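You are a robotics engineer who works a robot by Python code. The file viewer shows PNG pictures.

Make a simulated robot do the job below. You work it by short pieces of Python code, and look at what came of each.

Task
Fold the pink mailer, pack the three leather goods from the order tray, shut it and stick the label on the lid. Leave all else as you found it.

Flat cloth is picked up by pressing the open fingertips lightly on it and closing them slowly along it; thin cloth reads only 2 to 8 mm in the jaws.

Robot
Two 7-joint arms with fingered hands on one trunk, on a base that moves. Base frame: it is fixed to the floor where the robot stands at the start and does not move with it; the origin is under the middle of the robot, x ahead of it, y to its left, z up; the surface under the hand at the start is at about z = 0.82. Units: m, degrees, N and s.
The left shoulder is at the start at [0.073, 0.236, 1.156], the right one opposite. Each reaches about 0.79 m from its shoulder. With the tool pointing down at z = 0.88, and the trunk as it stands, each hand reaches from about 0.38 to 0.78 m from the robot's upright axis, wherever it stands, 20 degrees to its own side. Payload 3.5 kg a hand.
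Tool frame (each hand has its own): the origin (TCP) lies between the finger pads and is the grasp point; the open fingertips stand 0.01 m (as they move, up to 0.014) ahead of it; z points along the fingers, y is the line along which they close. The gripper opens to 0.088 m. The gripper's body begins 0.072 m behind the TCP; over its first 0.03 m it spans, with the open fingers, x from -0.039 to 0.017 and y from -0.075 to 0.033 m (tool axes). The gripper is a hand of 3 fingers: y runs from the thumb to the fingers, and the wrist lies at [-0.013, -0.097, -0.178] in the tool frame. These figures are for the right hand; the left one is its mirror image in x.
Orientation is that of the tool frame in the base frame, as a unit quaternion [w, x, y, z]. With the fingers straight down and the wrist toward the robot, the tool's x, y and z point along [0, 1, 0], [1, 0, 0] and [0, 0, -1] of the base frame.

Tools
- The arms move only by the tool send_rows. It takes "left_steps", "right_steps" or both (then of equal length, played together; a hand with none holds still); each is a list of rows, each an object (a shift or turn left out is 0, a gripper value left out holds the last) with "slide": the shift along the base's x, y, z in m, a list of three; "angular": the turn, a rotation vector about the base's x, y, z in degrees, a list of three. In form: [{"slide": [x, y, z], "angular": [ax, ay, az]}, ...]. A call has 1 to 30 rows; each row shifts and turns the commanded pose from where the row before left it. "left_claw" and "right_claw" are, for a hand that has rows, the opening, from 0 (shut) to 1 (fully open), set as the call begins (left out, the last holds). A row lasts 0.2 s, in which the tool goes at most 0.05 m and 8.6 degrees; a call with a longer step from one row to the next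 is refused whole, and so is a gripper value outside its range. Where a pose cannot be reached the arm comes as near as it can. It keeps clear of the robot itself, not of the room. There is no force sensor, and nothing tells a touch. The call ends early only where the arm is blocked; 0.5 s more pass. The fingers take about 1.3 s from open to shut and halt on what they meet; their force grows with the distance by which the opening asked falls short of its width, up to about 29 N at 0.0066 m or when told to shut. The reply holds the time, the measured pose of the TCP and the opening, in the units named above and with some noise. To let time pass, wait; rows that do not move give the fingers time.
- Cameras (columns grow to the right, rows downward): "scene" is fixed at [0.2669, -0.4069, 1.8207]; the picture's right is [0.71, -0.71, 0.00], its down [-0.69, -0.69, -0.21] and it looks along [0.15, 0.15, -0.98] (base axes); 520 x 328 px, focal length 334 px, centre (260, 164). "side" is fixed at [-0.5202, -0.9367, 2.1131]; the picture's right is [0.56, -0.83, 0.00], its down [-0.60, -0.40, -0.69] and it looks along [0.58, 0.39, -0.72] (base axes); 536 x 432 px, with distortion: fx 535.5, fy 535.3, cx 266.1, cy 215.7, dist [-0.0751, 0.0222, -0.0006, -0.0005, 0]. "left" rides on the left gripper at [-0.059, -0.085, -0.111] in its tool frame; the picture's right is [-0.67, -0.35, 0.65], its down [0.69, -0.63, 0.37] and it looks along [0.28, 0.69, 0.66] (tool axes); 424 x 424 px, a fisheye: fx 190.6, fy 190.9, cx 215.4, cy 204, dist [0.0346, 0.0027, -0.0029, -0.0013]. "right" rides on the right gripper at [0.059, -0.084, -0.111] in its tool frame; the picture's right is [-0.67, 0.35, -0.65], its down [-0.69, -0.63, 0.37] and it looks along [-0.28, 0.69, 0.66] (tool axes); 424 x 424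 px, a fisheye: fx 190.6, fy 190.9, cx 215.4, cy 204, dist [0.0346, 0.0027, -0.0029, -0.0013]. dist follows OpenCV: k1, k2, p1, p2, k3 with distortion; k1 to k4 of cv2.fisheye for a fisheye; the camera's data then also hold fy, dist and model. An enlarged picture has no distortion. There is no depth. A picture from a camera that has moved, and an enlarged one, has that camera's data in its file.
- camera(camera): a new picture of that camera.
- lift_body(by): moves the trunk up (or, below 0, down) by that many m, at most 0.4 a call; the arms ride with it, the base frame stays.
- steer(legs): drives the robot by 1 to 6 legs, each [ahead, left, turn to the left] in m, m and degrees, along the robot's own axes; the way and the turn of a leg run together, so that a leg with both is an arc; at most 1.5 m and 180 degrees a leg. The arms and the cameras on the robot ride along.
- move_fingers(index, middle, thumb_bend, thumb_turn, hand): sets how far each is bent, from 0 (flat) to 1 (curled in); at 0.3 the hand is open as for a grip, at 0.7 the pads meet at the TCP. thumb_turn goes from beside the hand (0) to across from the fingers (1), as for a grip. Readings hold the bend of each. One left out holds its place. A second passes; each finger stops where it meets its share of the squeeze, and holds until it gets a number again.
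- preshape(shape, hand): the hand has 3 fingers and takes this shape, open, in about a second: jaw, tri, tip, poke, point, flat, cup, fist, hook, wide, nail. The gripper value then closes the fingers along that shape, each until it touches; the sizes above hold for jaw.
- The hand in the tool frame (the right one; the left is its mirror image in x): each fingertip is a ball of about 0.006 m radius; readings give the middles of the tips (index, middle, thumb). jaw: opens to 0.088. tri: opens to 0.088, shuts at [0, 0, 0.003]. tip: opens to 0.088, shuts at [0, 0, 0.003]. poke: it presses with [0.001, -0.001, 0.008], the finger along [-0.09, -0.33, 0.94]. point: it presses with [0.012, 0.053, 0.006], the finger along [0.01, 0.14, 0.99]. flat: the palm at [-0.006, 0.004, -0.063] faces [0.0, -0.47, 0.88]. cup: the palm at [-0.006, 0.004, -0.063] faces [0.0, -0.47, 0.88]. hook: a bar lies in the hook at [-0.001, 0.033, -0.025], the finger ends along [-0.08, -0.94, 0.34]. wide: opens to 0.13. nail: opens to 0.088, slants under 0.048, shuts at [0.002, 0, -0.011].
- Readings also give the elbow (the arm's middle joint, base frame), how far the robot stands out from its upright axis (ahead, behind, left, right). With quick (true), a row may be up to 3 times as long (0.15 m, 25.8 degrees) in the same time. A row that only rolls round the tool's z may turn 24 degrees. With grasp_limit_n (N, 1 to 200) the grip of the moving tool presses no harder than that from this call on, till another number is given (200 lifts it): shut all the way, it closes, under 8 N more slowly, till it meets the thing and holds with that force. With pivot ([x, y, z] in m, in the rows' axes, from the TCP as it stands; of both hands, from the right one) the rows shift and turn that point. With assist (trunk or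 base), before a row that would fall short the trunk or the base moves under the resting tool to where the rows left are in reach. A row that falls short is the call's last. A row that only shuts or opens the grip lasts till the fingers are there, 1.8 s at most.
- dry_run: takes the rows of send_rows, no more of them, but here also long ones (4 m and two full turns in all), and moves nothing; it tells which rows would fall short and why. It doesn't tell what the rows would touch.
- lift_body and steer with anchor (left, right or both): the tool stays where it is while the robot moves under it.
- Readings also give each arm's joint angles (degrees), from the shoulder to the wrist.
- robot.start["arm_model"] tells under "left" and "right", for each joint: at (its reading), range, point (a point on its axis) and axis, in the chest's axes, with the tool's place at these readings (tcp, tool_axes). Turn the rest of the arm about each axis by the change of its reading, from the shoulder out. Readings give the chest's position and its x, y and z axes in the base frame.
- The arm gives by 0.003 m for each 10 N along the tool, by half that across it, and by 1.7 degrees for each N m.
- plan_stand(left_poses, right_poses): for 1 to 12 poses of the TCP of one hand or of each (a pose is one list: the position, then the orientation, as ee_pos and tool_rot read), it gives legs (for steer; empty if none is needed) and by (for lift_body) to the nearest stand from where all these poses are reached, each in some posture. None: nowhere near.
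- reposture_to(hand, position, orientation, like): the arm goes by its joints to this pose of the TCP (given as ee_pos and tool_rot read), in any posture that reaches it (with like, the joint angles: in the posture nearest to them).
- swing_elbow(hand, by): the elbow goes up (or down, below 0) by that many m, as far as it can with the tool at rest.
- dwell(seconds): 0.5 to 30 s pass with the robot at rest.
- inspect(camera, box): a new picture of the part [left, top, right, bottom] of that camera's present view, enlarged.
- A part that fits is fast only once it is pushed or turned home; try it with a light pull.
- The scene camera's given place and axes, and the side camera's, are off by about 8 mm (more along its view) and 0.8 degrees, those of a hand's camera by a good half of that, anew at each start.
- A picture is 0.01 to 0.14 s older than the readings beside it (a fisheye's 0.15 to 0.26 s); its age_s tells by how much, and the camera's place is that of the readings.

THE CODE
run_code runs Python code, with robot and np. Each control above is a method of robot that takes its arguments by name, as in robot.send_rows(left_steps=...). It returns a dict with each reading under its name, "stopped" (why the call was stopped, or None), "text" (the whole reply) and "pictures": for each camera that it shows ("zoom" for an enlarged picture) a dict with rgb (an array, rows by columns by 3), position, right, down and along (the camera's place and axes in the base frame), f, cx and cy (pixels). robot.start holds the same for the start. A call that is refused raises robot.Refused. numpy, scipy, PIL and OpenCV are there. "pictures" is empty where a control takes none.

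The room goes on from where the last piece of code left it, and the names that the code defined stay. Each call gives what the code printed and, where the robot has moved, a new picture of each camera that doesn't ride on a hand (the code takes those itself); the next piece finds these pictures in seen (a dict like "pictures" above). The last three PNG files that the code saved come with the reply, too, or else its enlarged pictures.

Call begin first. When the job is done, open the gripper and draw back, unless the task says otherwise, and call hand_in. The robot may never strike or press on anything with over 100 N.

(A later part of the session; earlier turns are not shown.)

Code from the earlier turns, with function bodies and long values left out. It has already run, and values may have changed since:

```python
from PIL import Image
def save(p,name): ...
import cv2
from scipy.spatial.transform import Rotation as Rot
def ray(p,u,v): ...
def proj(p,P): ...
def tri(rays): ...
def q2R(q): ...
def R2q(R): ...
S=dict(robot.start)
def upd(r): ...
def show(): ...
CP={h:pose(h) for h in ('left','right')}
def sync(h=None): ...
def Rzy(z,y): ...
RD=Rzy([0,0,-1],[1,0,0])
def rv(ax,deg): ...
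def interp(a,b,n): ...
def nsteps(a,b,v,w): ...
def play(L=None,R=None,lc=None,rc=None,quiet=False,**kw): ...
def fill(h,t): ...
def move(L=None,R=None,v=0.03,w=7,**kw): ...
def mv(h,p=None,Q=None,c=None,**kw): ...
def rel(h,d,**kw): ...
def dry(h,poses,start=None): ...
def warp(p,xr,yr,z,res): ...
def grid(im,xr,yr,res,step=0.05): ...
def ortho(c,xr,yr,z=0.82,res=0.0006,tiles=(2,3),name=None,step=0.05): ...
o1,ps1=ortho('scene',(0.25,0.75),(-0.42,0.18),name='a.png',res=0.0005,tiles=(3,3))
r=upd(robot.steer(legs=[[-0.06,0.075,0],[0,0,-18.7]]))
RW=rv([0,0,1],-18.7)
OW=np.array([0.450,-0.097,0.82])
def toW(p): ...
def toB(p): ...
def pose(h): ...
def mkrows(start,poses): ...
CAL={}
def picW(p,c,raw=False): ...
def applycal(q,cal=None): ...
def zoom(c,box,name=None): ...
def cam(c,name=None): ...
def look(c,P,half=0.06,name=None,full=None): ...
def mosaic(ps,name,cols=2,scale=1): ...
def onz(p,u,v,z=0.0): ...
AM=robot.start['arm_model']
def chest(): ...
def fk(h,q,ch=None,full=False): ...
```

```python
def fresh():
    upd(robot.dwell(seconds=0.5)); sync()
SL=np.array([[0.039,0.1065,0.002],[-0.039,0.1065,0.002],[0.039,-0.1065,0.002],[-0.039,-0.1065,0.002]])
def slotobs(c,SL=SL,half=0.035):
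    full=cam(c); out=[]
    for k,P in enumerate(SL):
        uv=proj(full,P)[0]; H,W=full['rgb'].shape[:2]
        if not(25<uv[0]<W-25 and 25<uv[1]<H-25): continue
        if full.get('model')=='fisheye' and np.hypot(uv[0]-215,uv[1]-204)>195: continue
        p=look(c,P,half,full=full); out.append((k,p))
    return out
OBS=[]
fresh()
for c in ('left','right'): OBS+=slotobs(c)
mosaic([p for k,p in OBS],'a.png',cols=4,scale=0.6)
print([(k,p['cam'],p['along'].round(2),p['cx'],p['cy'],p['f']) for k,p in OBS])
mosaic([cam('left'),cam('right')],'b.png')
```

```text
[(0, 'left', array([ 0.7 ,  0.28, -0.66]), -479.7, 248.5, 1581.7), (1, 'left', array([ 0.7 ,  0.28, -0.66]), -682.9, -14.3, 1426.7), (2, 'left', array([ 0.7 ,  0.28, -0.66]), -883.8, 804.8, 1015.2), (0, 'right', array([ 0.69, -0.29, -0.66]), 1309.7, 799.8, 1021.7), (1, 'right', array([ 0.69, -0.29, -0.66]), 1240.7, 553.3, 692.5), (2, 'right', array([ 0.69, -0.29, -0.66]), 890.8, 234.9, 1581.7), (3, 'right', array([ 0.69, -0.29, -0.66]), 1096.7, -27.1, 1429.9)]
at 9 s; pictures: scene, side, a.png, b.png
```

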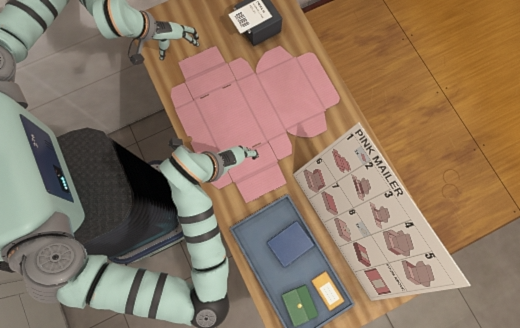

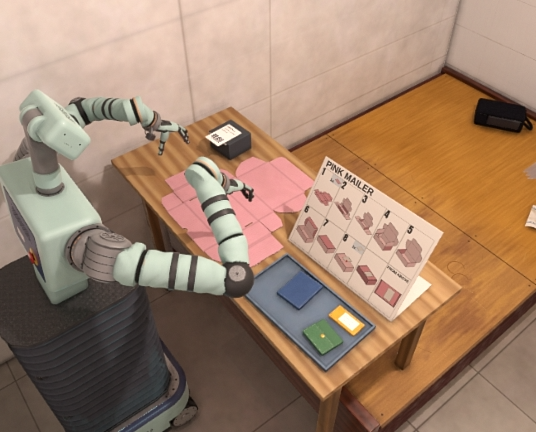

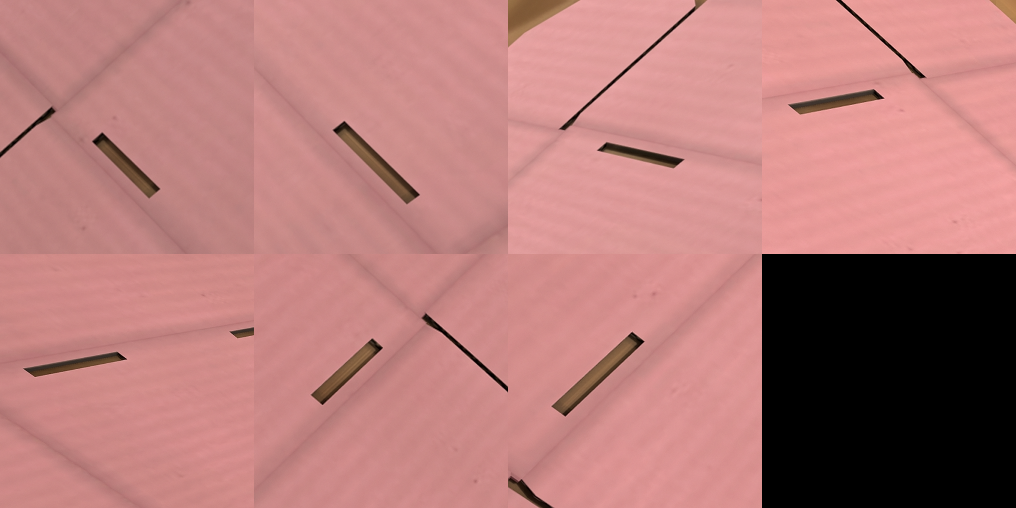

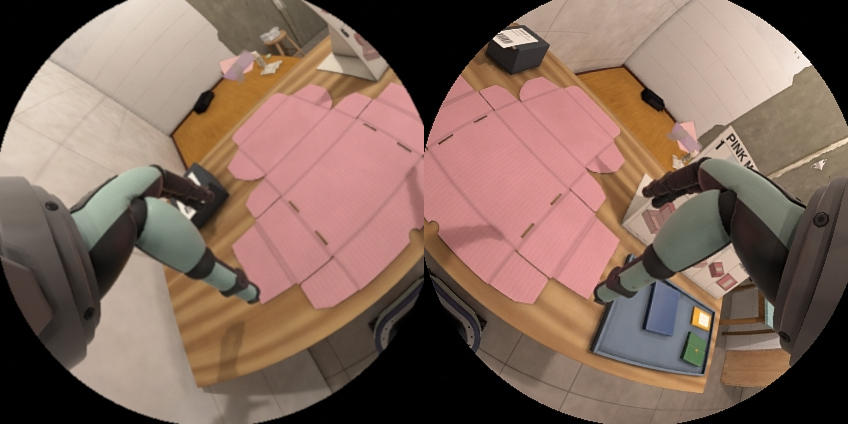

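```python
def warpc(p,P,half,res):
    return warp(p,(P[0]-half,P[0]+half),(P[1]-half,P[1]+half),P[2],res)
def pinkmask(im):
    im=im.astype(float); return (im[...,2]>im[...,1]*0.86)&(im[...,0]>im[...,1]*1.2)&(im[...,0]>110)
def findslot(p,P):
    half=0.035;res=0.0002
    im,ok=warpc(p,P,half,res)
    m=((~pinkmask(im))&ok).astype(np.uint8)
    n,lab,st,ce=cv2.connectedComponentsWithStats(m)
    best=None
    for i in range(1,n):
        a=st[i,4]*res*res*1e6; hh=st[i,3]*res*1e3; ww=st[i,2]*res*1e3
        if 90<a<230 and 26<hh<35 and ww<9:
            d=np.hypot(*(ce[i]-half/res))
            if best is None or d<best[0]: best=(d,i,a,hh,ww)
    if best is None: return None
    c=ce[best[1]]; Q=np.array([P[0]+half-c[1]*res,P[1]+half-c[0]*res,P[2]])
    return proj(p,Q)[0],Q,best[2:]
def mir(p,Q):
    M=np.diag([1,-1,1]); return M@np.array(p,float),Rot.from_matrix(M@Q.as_matrix()@np.diag([-1,1,1]))
poses=[([0.02,-0.16,0.12],rv([0,0,1],25)*RD),([0.06,-0.17,0.14],rv([0,0,1],50)*rv([0,1,0],15)*RD),([-0.08,-0.15,0.08],rv([0,1,0],-25)*RD),([-0.02,-0.16,0.16],rv([0,0,1],10)*rv([1,0,0],30)*RD)]
for p,Q in poses:
    print(dry('right',[(np.array(p),Q)])[:60],'|',dry('left',[mir(p,Q)])[:60])
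    if not move(L=mir(p,Q),R=(p,Q)): break
    fresh()
    for c in ('left','right'): OBS+=slotobs(c)
move(L=([-0.06,0.25,0.20],RD),R=([-0.10,-0.30,0.20],RD)); fresh()
for c in ('scene','side'): OBS+=slotobs(c,half=0.04)
D=[]
for k,p in OBS:
    r=findslot(p,SL[k])
    if r is not None: D.append((k,p,r[0])); print(k,p['cam'],r[1],np.round(r[2],1))
```

```text
every row is in reach
right fingertips at the last pose, as  | every row is in reach
left fingertips at the last pose, as n
left at [0.0193 0.1592 0.1205] err mm [-0.7 -0.8  0.5] deg [ 0.4 -0.1  0.2] w 0.0878
right at [ 0.0196 -0.1611  0.1196] err mm [-0.4 -1.1 -0.4] deg [-0.2 -0.3  0. ] w 0.0878
every row is in reach
right fingertips at the last pose, as  | every row is in reach
left fingertips at the last pose, as n
left at [0.0612 0.1696 0.1381] err mm [ 1.2 -0.4 -1.9] deg [-0.3  0.2 -0.1] w 0.0878
right at [ 0.0597 -0.1672  0.1406] err mm [-0.3  2.8  0.6] deg [ 0.3  0.2 -0.1] w 0.0878
every row is in reach
right fingertips at the last pose, as  | every row is in reach
left fingertips at the last pose, as n
left at [-0.0803  0.1489  0.081 ] err mm [-0.3 -1.1  1. ] deg [-0.3  0.2 -0.1] w 0.0878
right at [-0.0801 -0.1504  0.0791] err mm [-0.1 -0.4 -0.9] deg [-0.2 -0.2 -0. ] w 0.0878
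every row is in reach
right fingertips at the last pose, as  | every row is in reach
left fingertips at the last pose, as n
left at [-0.0211  0.1604  0.1602] err mm [-1.1  0.4  0.2] deg [ 0.4 -0.1  0.2] w 0.0878
right at [-0.0181 -0.1604  0.1601] err mm [ 1.9 -0.4  0.1] deg [-0.2 -0.   0.1] w 0.0878
STOPPED: stopped in row 6 (left hand): the arm was blocked; the commanded pose is now the measured one
0 left [0.0296 0.1147 0.002 ] [140.6  30.6   4.8]
1 left [-0.0482  0.1149  0.002 ] [140.7  30.6   4.6]
2 left [ 0.0287 -0.1024  0.002 ] [131.4  30.4   4.4]
0 right [0.032  0.1294 0.002 ] [141.7  31.6   5. ]
1 right [-0.0482  0.1288  0.002 ] [145.5  31.8   5. ]
2 right [ 0.0331 -0.0946  0.002 ] [148.6  31.4   5.2]
3 right [-0.0466 -0.0953  0.002 ] [149.7  31.4   5. ]
0 left [0.0304 0.1159 0.002 ] [138.7  30.4   4.6]
1 left [-0.0468  0.116   0.002 ] [136.2  30.4   4.8]
2 left [ 0.0292 -0.0992  0.002 ] [123.3  30.2   4.4]
3 left [-0.0478 -0.0994  0.002 ] [131.   30.4   4.4]
0 right [0.0278 0.1291 0.002 ] [138.6  31.8   4.8]
1 right [-0.053   0.1285  0.002 ] [140.4  32.    4.8]
2 right [ 0.0296 -0.0966  0.002 ] [149.4  31.8   5. ]
3 right [-0.0507 -0.0975  0.002 ] [151.5  32.    5.2]
0 left [0.0297 0.1163 0.002 ] [139.5  30.4   4.6]
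1 left [-0.0476  0.1163  0.002 ] [137.5  30.4   4.8]
2 left [ 0.0288 -0.0985  0.002 ] [125.9  30.4   4.4]
3 left [-0.0479 -0.0987  0.002 ] [128.   30.4   4.4]
0 right [0.026  0.1285 0.002 ] [142.1  31.8   4.8]
1 right [-0.0547  0.1284  0.002 ] [141.4  32.    4.6]
2 right [ 0.0274 -0.097   0.002 ] [149.9  31.6   5. ]
3 right [-0.0527 -0.0975  0.002 ] [150.8  31.8   5. ]
0 left [0.0305 0.1146 0.002 ] [134.2  30.2   4.6]
1 left [-0.0461  0.1147  0.002 ] [138.6  30.4   4.6]
2 left [ 0.0291 -0.0998  0.002 ] [116.1  29.6   4.2]
0 right [0.0347 0.1312 0.002 ] [134.  32.   5.]
2 right [ 0.0359 -0.0957  0.002 ] [153.4  31.8   5.2]
3 right [-0.045  -0.0966  0.002 ] [155.6  32.    5.2]
0 left [0.0303 0.1159 0.002 ] [139.6  30.6   4.8]
1 left [-0.0474  0.1163  0.002 ] [140.6  30.6   4.8]
2 left [ 0.0286 -0.1006  0.002 ] [123.   30.4   4.4]
3 left [-0.0489 -0.1004  0.002 ] [131.2  30.8   4.4]
0 right [0.0337 0.1295 0.002 ] [143.1  32.    5. ]
1 right [-0.0477  0.1286  0.002 ] [143.9  32.2   5. ]
2 right [ 0.0344 -0.0981  0.002 ] [150.9  32.    5. ]
3 right [-0.0465 -0.0987  0.002 ] [152.6  32.    5. ]
0 scene [0.0376 0.1137 0.002 ] [137.4  30.6   4.6]
1 scene [-0.0401  0.1137  0.002 ] [138.2  30.8   4.6]
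2 scene [ 0.0373 -0.1035  0.002 ] [137.2  30.6   4.6]
3 scene [-0.0403 -0.1034  0.002 ] [136.2  30.6   4.6]
0 side [0.0383 0.1015 0.002 ] [128.3  31.    4.6]
1 side [-0.0402  0.1005  0.002 ] [129.6  31.    4.8]
at 21 s; pictures: scene, side, 126_zoom.png, 127_zoom.png, 128_zoom.png
```

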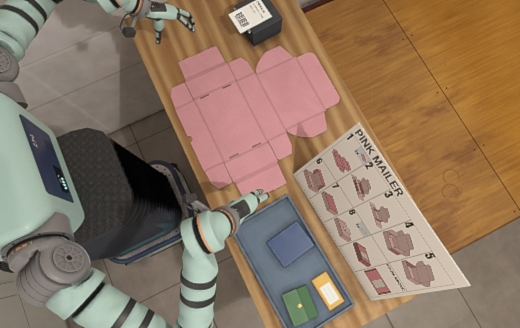

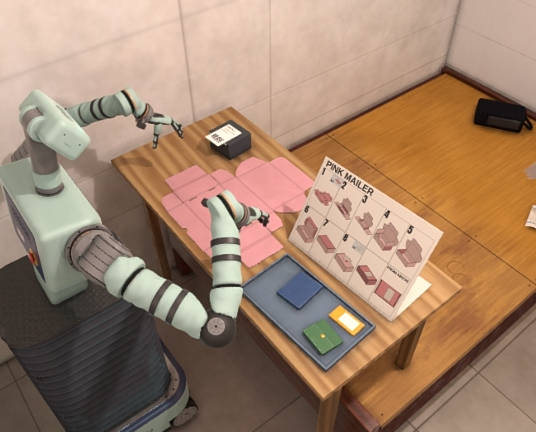

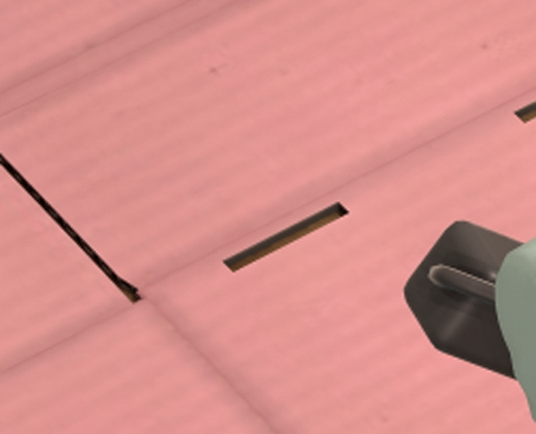

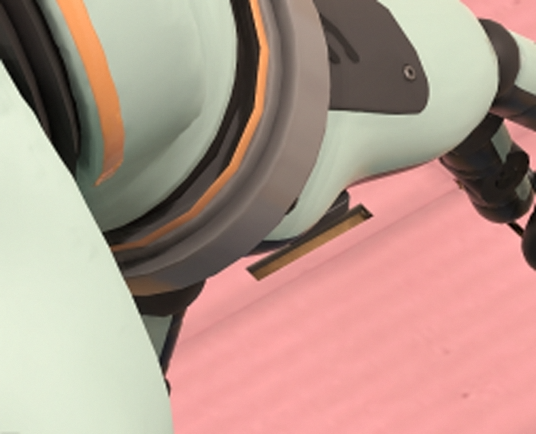

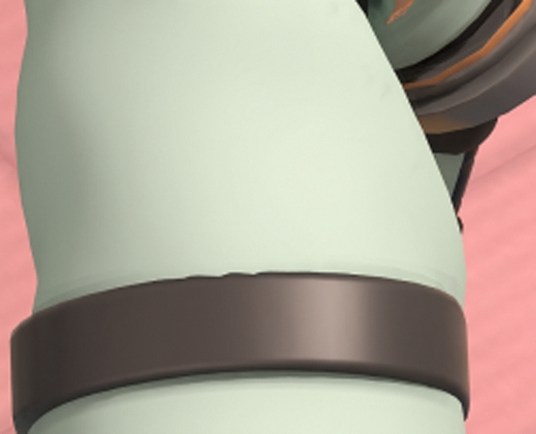

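```python
show(); print(toW(S['left_elbow']),toW(S['right_elbow']),S['stands out'])
p,Q,pts,axs=fk('left',S['left_joint angles'],full=True); print(pts)
zoom('side',[0,60,260,270],'a.png'); pl=cam('left','b.png'); zoom('scene',[0,0,220,140],'c.png')
```

```text
left [-0.0517  0.2274  0.1894] x [ 0.04  0.99 -0.13] y [ 1.   -0.04 -0.01] z [-0.01 -0.13 -0.99] w 0.0878 jaw 
   j [46.8, 63.3, -19.1, 124.5, 92.9, -107.8, 88.4] elb [0.317, 0.4495, 1.0651]
right [-0.0818 -0.2687  0.1918] x [-0.04  0.99  0.13] y [ 1.    0.04 -0.01] z [-0.01  0.13 -0.99] w 0.0878 jaw 
   j [36.5, 67.0, -7.7, 128.9, 96.8, -107.9, 84.6] elb [-0.0355, -0.4602, 1.0603]
t 20.9 stopped None base [-0.0606, 0.0737, -18.9] chest [-0.0454, 0.0688, 1.1478]
[-0.3012  0.475   0.2451] [-0.3434 -0.4997  0.2403] [0.551, 0.26, 0.553, 0.576]
[[-0.4856  0.1721  0.3233]
 [-0.4702  0.2376  0.3272]
 [-0.4277  0.3123  0.2993]
 [-0.3037  0.4758  0.2433]
 [-0.2369  0.4183  0.2812]
 [-0.1491  0.2671  0.3662]
 [-0.1164  0.26    0.3225]]
at 21 s; pictures: a.png, b.png, c.png
```

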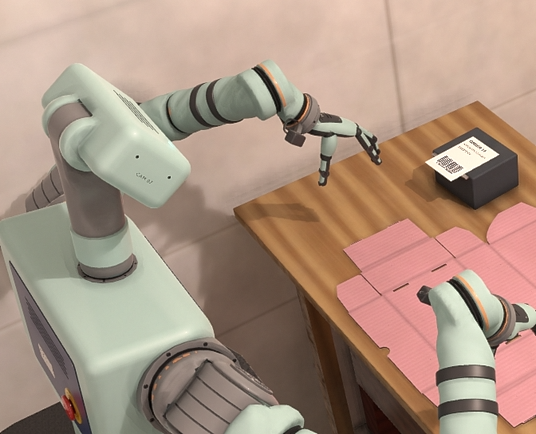

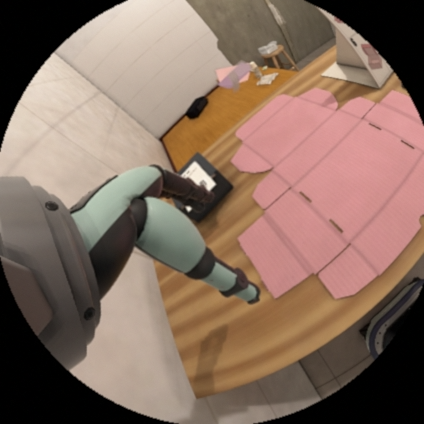

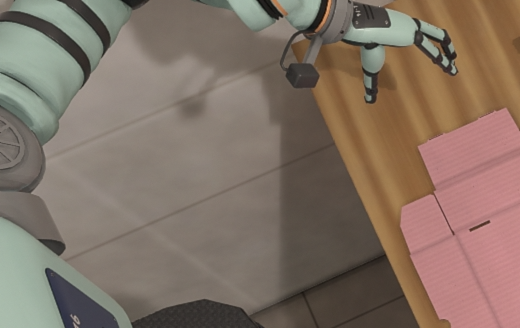

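```python
p=zoom('scene',[0,0,220,140],'c.png')
for uv in [(262,310),(385,255)]: print('wall foot',onz(p,*uv,-0.82))
p2=zoom('side',[0,60,260,270])
for uv in [(234,209),(477,101),(400,400)]: print('table corner',onz(p2,*uv,0))
from scipy.optimize import least_squares
def calib(D):
    cams=['left','right','scene','side']
    def unpack(x):
        cal={c:x[6*i:6*i+6] for i,c in enumerate(cams)}
        cx,cy,cz,th,a,b=x[24:30]
        P=np.array([[a,b,0],[-a,b,0],[a,-b,0],[-a,-b,0]])
        return cal,rv([0,0,1],th).apply(P)+[cx,cy,cz]
    def res(x):
        cal,P=unpack(x); r=[]
        for k,p,uv in D:
            q=applycal(p,cal); d=np.linalg.norm(P[k]-q['position'])
            r+=list((proj(q,P[k])[0]-uv)/q['f']*d/0.0004)
        for c in cams:
            s=1 if c in('scene','side') else 0.55
            r+=list(cal[c][:3]/np.radians(0.6*s))+list(cal[c][3:]/(0.006*s))
        return np.array(r)
    x0=np.zeros(30);x0[24:]=[0,0,0.002,0,0.039,0.108]
    s=least_squares(res,x0,x_scale=0.01); cal,P=unpack(s.x)
    cov=np.linalg.inv(s.jac.T@s.jac)
    print(s.x[24:],np.sqrt(np.diag(cov))[24:],'rms mm',np.sqrt(np.mean(s.fun[:-24]**2))*0.4)
    for c in cams: print(c,np.degrees(cal[c][:3]),cal[c][3:]*1000)
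    return cal,P
cal,P=calib(D); print(P)
```

```text
wall foot [-0.5753  0.5329 -0.82  ]
wall foot [-0.2528  0.531  -0.82  ]
table corner [-0.1732  0.4678  0.    ]
table corner [0.3824 0.4777 0.    ]
table corner [-0.1749 -0.1108  0.    ]
[-0.0069  0.0063  0.0027  0.1256  0.039   0.1086] [0.0002 0.0001 0.0003 0.0557 0.0001 0.0002] rms mm 0.6248871840193363
left [ 0.2255 -0.4162 -0.4818] [ 0.4384  0.5539 -1.05  ]
right [-0.518   0.3008  0.0233] [-0.2293  2.6282  8.1575]
scene [-0.0695 -0.1734 -0.1602] [-1.8676 -0.2691 -1.5281]
side [ 0.0935 -0.3795  0.3512] [-0.951  -1.095   1.4717]
[[ 0.0318  0.115   0.0027]
 [-0.0461  0.1149  0.0027]
 [ 0.0323 -0.1022  0.0027]
 [-0.0457 -0.1024  0.0027]]
at 21 s; pictures: c.png
```

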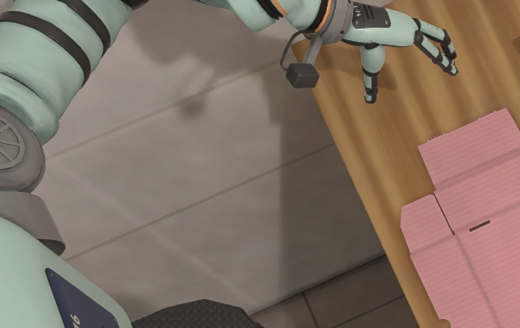

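```python
CAL.update(cal)
move(L=([-0.05,0.18,0.19],RD),R=([-0.08,-0.20,0.19],RD))
r=upd(robot.steer(legs=[[0,-0.10,0]])); fresh(); show()
print(robot.dry_run(left_steps=[{'slide':[0,0.1,0]}]))
move(L=([-0.10,0.10,0.16],RD),R=([0.0,-0.12,0.14],RD))
r=upd(robot.preshape(shape='nail',hand='right')); print(r['right_fingertips'],r['right_bend'],r['right_gripper_width'])
ps=[look('left',CP['right'][0]+[0,0,0.03],0.08)]
for c in (0.5,0.3,0.0):
    mv('right',c=c); print(c,S['right_fingertips'],S['right_bend'],S['right_gripper_width'])
    ps.append(look('left',CP['right'][0]+[0,0,0.03],0.06))
mosaic(ps,'a.png'); cam('left','b.png')
```

```text
left at [-0.0495  0.1798  0.189 ] err mm [ 0.5 -0.2 -1. ] deg [ 0.1 -0.3 -0. ] w 0.0878
right at [-0.0793 -0.1983  0.19  ] err mm [0.7 1.7 0. ] deg [0.3 0.1 0.1] w 0.0878
left [-0.0498  0.0796  0.1902] x [ 0.  1. -0.] y [ 1.   -0.    0.01] z [ 0.01 -0.   -1.  ] w 0.0878 jaw 
   j [61.3, 58.1, -35.2, 125.3, 92.9, -120.8, 105.6] elb [0.3189, 0.3064, 1.0825]
right [-0.0794 -0.2977  0.1891] x [-0.  1.  0.] y [ 1.  0. -0.] z [-0.  0. -1.] w 0.0878 jaw 
   j [56.9, 61.8, -30.9, 131.7, 96.2, -122.2, 107.6] elb [0.0097, -0.5403, 1.0835]
t 24.2 stopped None base [-0.0892, -0.0204, -18.8] chest [-0.0773, -0.0253, 1.1474]
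{'stopped': None, 'text': 'every row is in reach\nleft fingertips at the last pose, as now bent (base frame): [[0.473, 0.075, 1.008], [0.479, 0.087, 1.007], [0.381, 0.111, 1.009]]', 'every row is in reach': '', 'left fingertips at the last pose, as now bent (base frame)': [[0.473, 0.075, 1.008], [0.479, 0.087, 1.007], [0.381, 0.111, 1.009]], 'pictures': {}}
left at [-0.1019  0.1017  0.1596] err mm [-1.9  1.7 -0.4] deg [0.2 0.1 0.1] w 0.0878
right at [ 0.0003 -0.121   0.1395] err mm [ 0.3 -1.  -0.5] deg [0.2 0.  0.1] w 0.0878
[[0.0003, 0.0478, 0.0021], [-0.0066, -0.0027, -0.035], [-0.0004, -0.0501, 0.0003]] [0.31, 0.9, 0.3, 0.97] 0.086
right at [ 0.0004 -0.1209  0.1395] err mm [ 0.4 -0.9 -0.5] deg [0.2 0.  0.1] w 0.0418
0.5 [[0.0012, 0.0277, -0.0099], [-0.0083, -0.0028, -0.0396], [-0.0007, -0.0292, -0.0113]] [0.58, 0.93, 0.38, 1.0] 0.0418
right at [ 0.0004 -0.1209  0.1395] err mm [ 0.4 -0.9 -0.5] deg [0.2 0.  0.1] w 0.0269
0.3 [[0.0021, 0.0192, -0.0106], [-0.0063, -0.0035, -0.0388], [0.0002, -0.0199, -0.0107]] [0.69, 0.93, 0.5, 1.0] 0.0269
right at [ 0.0004 -0.1209  0.1395] err mm [ 0.4 -0.9 -0.5] deg [0.2 0.  0.1] w 0.0004
0.0 [[0.0031, 0.0041, -0.0098], [-0.0063, -0.0035, -0.0388], [0.0015, -0.0062, -0.0109]] [0.76, 0.93, 0.56, 1.0] 0.0004
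at 32 s; pictures: scene, side, a.png, b.png
```

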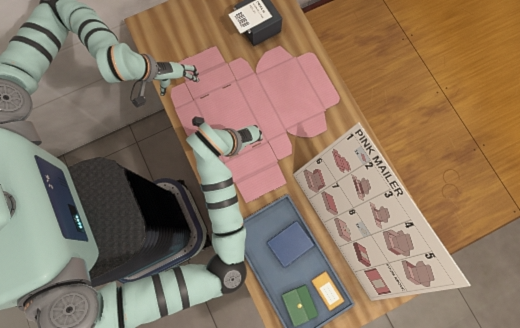

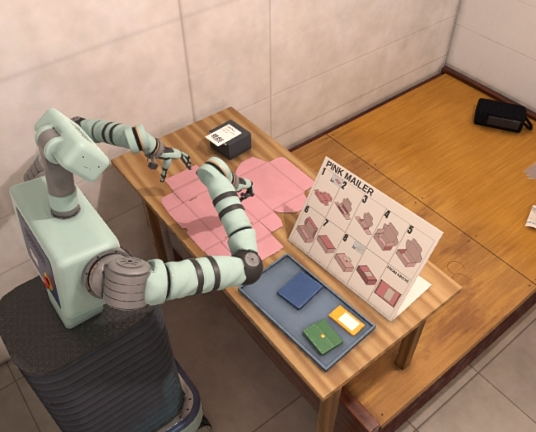

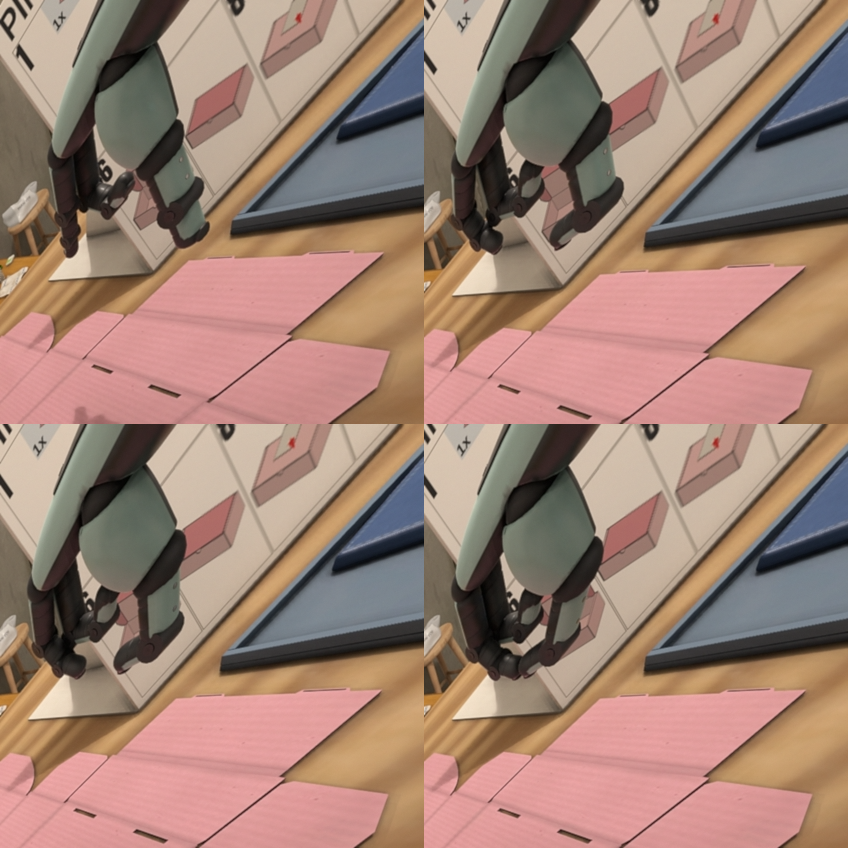

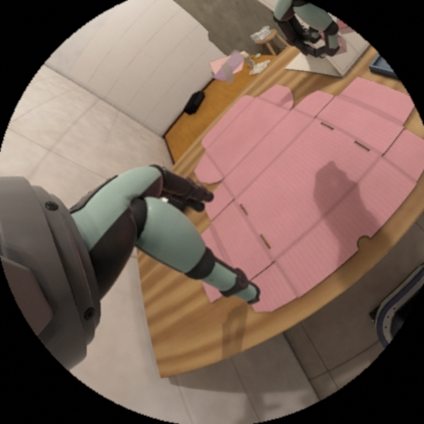

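```python
def virt(p,P,half,size=500,up=(0,0,1),base=None):
    P=np.array(P,float); a=P-p['position']; d=np.linalg.norm(a); a/=d
    up=np.array(up,float)
    if abs(a@up)>0.9: up=np.array([1.,0,0])
    r=np.cross(a,up); r/=np.linalg.norm(r); dn=np.cross(a,r); f=size/2*d/half
    u,v=np.meshgrid(np.arange(size),np.arange(size))
    X=p['position']+a+((u.ravel()-size/2)/f)[:,None]*r+((v.ravel()-size/2)/f)[:,None]*dn
    im=np.zeros((size,size,3),np.uint8)
    for s in ([base] if base else [])+[p]:
        uv=proj(s,X).astype(np.float32); H,W=s['rgb'].shape[:2]
        ok=((uv[:,0]>=0)&(uv[:,0]<W-1)&(uv[:,1]>=0)&(uv[:,1]<H-1))
        if s.get('model')!='fisheye': ok&=((X-s['position'])@s['along']>0)
        ok=ok.reshape(size,size)
        w=cv2.remap(s['rgb'],uv[:,0].reshape(size,size),uv[:,1].reshape(size,size),cv2.INTER_CUBIC); im[ok]=w[ok]
    return dict(rgb=im,position=p['position'],right=r,down=dn,along=a,f=f,cx=size/2,cy=size/2)
def view(c,P,half=0.08,size=500,name=None):
    full=cam(c); uv=proj(full,P)[0]; H,W=full['rgb'].shape[:2]
    d=np.linalg.norm(np.array(P)-full['position'])
    if half/d>0.7 or not(0<uv[0]<W and 0<uv[1]<H): v=virt(full,P,half,size)
    else:
        try: v=virt(look(c,P,half*1.15,full=full),P,half,size,base=full)
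        except Exception as e: v=virt(full,P,half,size)
    if name: save(v,name)
    return v
def tips(h):
    p,Q=pose(h); return p+Q.apply(np.array(S[h+'_fingertips']))
def mark(v,pts,col=(0,255,0),r=2):
    im=np.ascontiguousarray(v['rgb'])
    for u in proj(v,pts): cv2.circle(im,(int(round(u[0])),int(round(u[1]))),r,col,-1)
    v['rgb']=im; return v
move(L=([-0.0,0.10,0.07],rv([0,0,1],-30)*rv([0,1,0],-10)*RD),R=([0.0,-0.10,0.17],RD))
ps=[]
for c in (0.54,0.3,0.0):
    mv('right',c=c); print(c,S['right_fingertips'])
    ps.append(mark(view('left',CP['right'][0]+[0,0,0.025],0.05),tips('right')))
mosaic(ps,'a.png',cols=3); show()
```

```text
left at [-0.0006  0.0997  0.0697] err mm [-0.6 -0.3 -0.3] deg [ 0.1 -0.1  0.2] w 0.0878
right at [-0.0006 -0.1001  0.172 ] err mm [-0.6 -0.1  2. ] deg [ 0.1 -0.1  0.1] w 0.0004
right at [-0.0004 -0.1     0.1718] err mm [-0.4  0.   1.8] deg [0.2 0.  0.1] w 0.0486
0.54 [[0.0007, 0.0297, -0.0098], [-0.0069, -0.003, -0.0394], [-0.0001, -0.03, -0.0119]]
right at [-0.0004 -0.1     0.1718] err mm [-0.4  0.   1.8] deg [0.2 0.  0.1] w 0.0246
0.3 [[0.0017, 0.0156, -0.0112], [-0.0076, -0.0037, -0.0403], [0.0015, -0.0187, -0.0123]]
right at [-0.0004 -0.1     0.1718] err mm [-0.4  0.   1.8] deg [0.1 0.1 0.1] w 0.0001
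0.0 [[0.0028, 0.004, -0.0101], [-0.0076, -0.0037, -0.0403], [0.0021, -0.0058, -0.0112]]
left [-0.0003  0.0999  0.0697] x [ 0.5   0.87 -0.  ] y [ 0.85 -0.49  0.17] z [ 0.15 -0.09 -0.98] w 0.0878 jaw 
   j [35.9, 52.6, -25.8, 111.1, 68.5, -70.0, 35.7] elb [0.2584, 0.3415, 0.9887]
right [-0.0004 -0.1     0.1718] x [-0.  1.  0.] y [ 1.  0. -0.] z [-0.  0. -1.] w 0.0001 nail 
   j [77.1, 25.7, -49.0, 98.5, 81.7, -125.9, 113.2] elb [0.1654, -0.3944, 1.072]
t 38.2 stopped None base [-0.0892, -0.0204, -18.8] chest [-0.076, -0.0234, 1.1473]
at 38 s; pictures: scene, side, a.png
```

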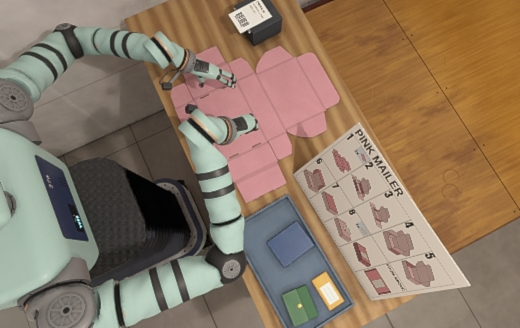

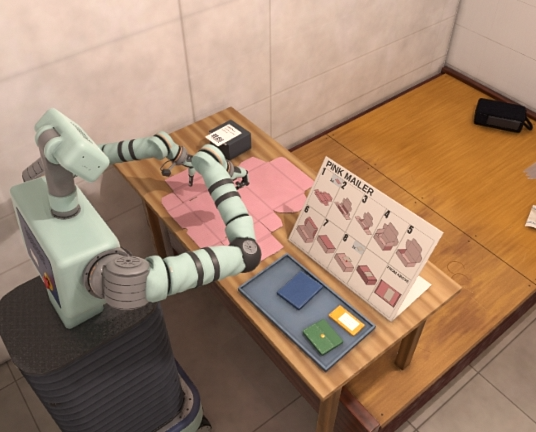

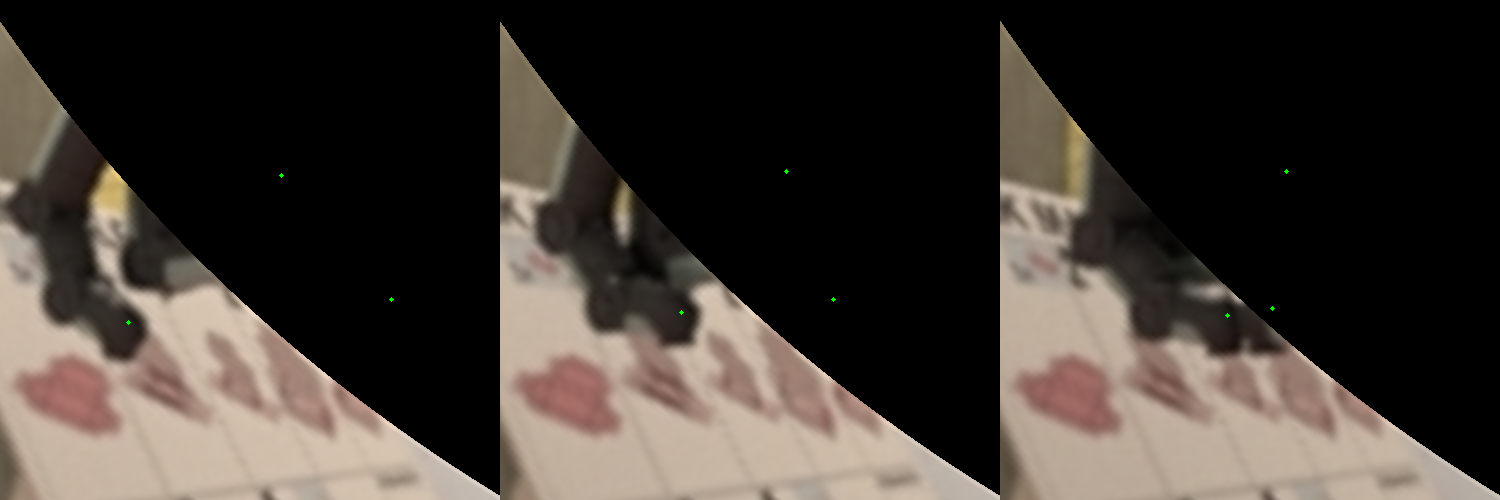

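```python
move(L=([-0.0,0.13,0.07],rv([0,0,1],-45)*rv([0,1,0],-20)*RD),R=([0.0,-0.10,0.08],RD))
ps=[]
for c in (0.54,0.3,0.0):
    mv('right',c=c,quiet=True); print(c,S['right_fingertips'])
    ps.append(mark(view('left',CP['right'][0]+[0,0,0.015],0.045),tips('right')))
mosaic(ps,'a.png',cols=3); show()
ps=[];SH={}
for s in ('jaw','poke','point','flat','hook','wide'):
    upd(robot.preshape(shape=s,hand='right')); print(s,S['right_fingertips'],S['right_bend']); SH[s]=np.array(S['right_fingertips'])
    ps.append(mark(view('left',CP['right'][0]+[0.01,0,0.05],0.10),tips('right')))
mosaic(ps,'b.png',cols=3)
```

```text
left at [0.0007 0.1305 0.0714] err mm [0.7 0.5 1.4] deg [-0.   0.1  0.1] w 0.0878
right at [ 0.0003 -0.1     0.0818] err mm [0.3 0.  1.8] deg [0.1 0.1 0.1] w 0.0001
0.54 [[0.0005, 0.0292, -0.011], [-0.0074, -0.0034, -0.0402], [0.0002, -0.03, -0.0115]]
0.3 [[0.002, 0.019, -0.0113], [-0.0074, -0.0027, -0.0398], [0.0008, -0.0201, -0.0126]]
0.0 [[0.0025, 0.0037, -0.0104], [-0.0074, -0.0027, -0.0398], [0.0023, -0.0066, -0.0116]]
left [-0.0004  0.1309  0.0691] x [ 0.71  0.71 -0.  ] y [ 0.67 -0.66  0.34] z [ 0.24 -0.24 -0.94] w 0.0878 jaw 
   j [29.0, 57.1, -20.1, 104.2, 90.8, -51.4, -5.4] elb [0.2319, 0.3711, 0.9947]
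right [ 0.0003 -0.1     0.0823] x [-0.  1.  0.] y [ 1.  0. -0.] z [-0.  0. -1.] w 0.0 nail 
   j [68.0, 24.2, -54.3, 96.5, 65.8, -113.2, 107.1] elb [0.1448, -0.3917, 1.0232]
t 43.6 stopped None base [-0.0892, -0.0204, -18.8] chest [-0.0761, -0.0232, 1.1473]
jaw [[0.0037, 0.0436, 0.0044], [-0.0092, 0.0467, 0.0045], [0.0004, -0.0472, 0.0019]] [0.34, 0.32, 0.33, 0.98]
poke [[0.0013, 0.0039, 0.0036], [-0.0076, -0.0033, -0.037], [0.0106, 0.0011, -0.0307]] [0.67, 0.91, 1.0, 0.92]
point [[0.0118, 0.0526, 0.0007], [-0.0084, -0.0071, -0.0431], [0.016, 0.0267, -0.0226]] [0.26, 0.96, 0.96, 0.61]
flat [[0.0102, 0.0769, -0.0172], [-0.0089, 0.0852, -0.0123], [0.0355, 0.0466, -0.0396]] [0.01, 0.04, 0.32, 0.06]
hook [[0.0069, 0.0298, -0.0123], [-0.0093, 0.0331, -0.0078], [0.0403, 0.0418, -0.035]] [0.56, 0.5, 0.32, 0.12]
wide [[0.0046, 0.0687, -0.0109], [-0.0091, 0.0657, -0.0093], [0.0064, -0.0642, -0.0075]] [0.15, 0.19, 0.0, 0.79]
at 51 s; pictures: scene, side, a.png, b.png
```

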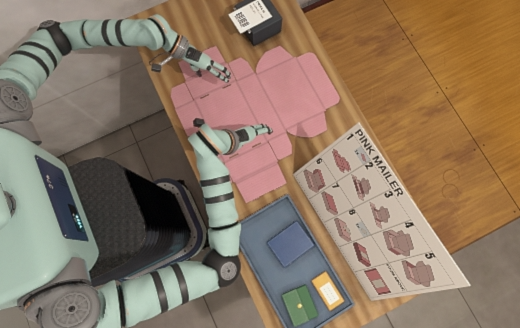

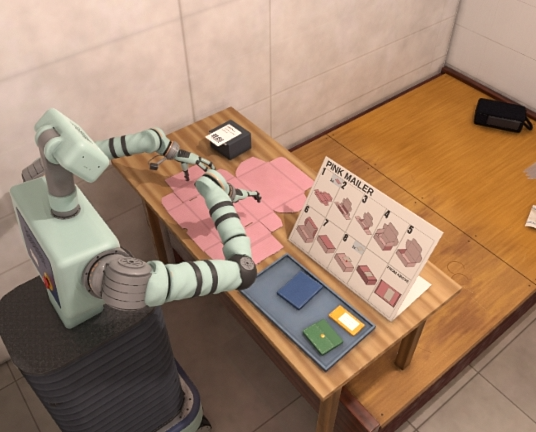

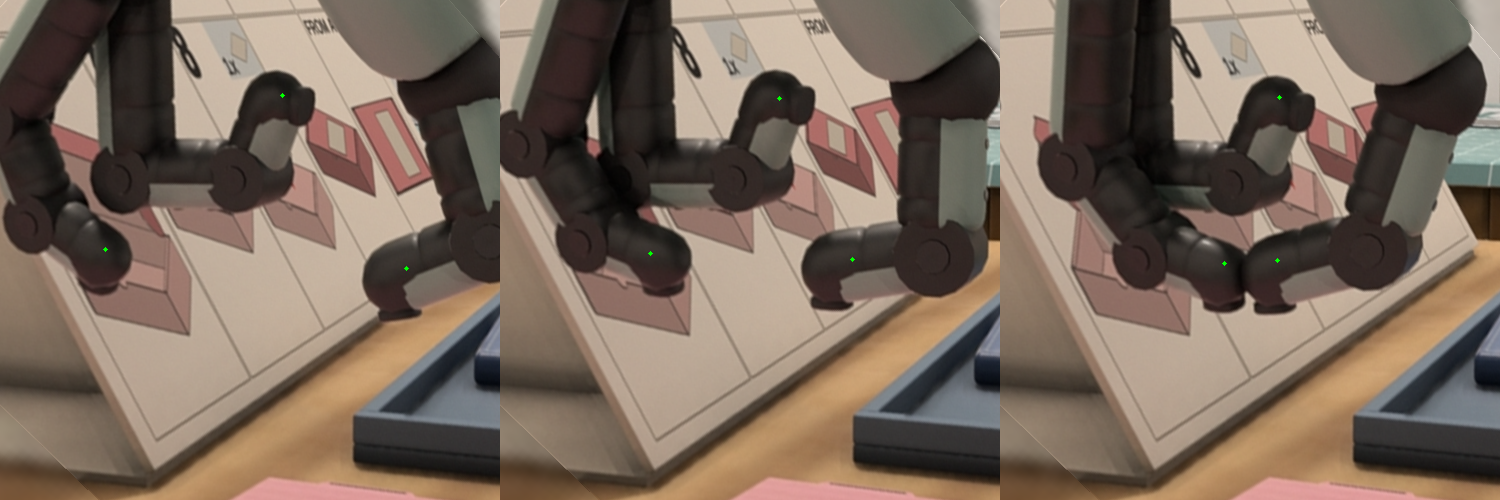

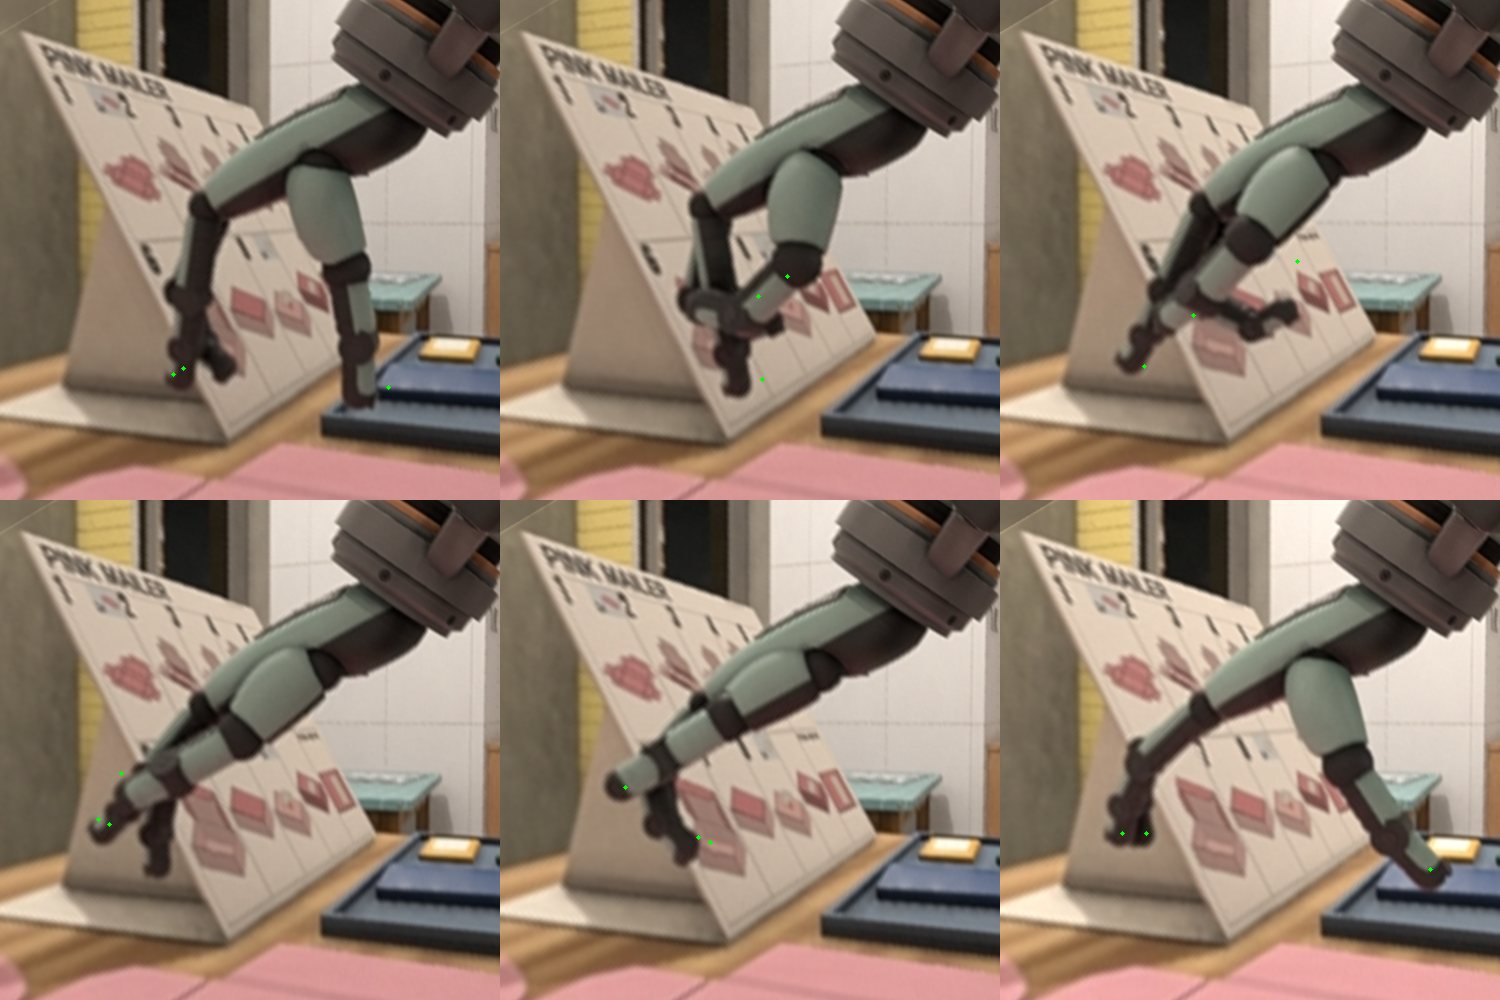

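```python
xr=(-0.17,0.36);yr=(-0.27,0.28);res=0.0004
acc=None
for p in ps1:
    im,ok=warp(picW(p,'scene'),xr,yr,0.0027,res)
    if acc is None: acc=np.zeros_like(im)
    acc[ok]=im[ok]
grid(acc,xr,yr,res,0.05).save('a.png')
upd(robot.preshape(shape='jaw',hand='right')); upd(robot.dwell(seconds=0.5))
mosaic([view('right',[-0.046,-0.245,0],0.03),view('right',[0.0,-0.17,0],0.05),view('left',[0.032,0.115,0],0.025),view('left',[0.032,0.255,0],0.03)],'b.png')
```

```text
at 53 s; pictures: scene, side, a.png, b.png
```

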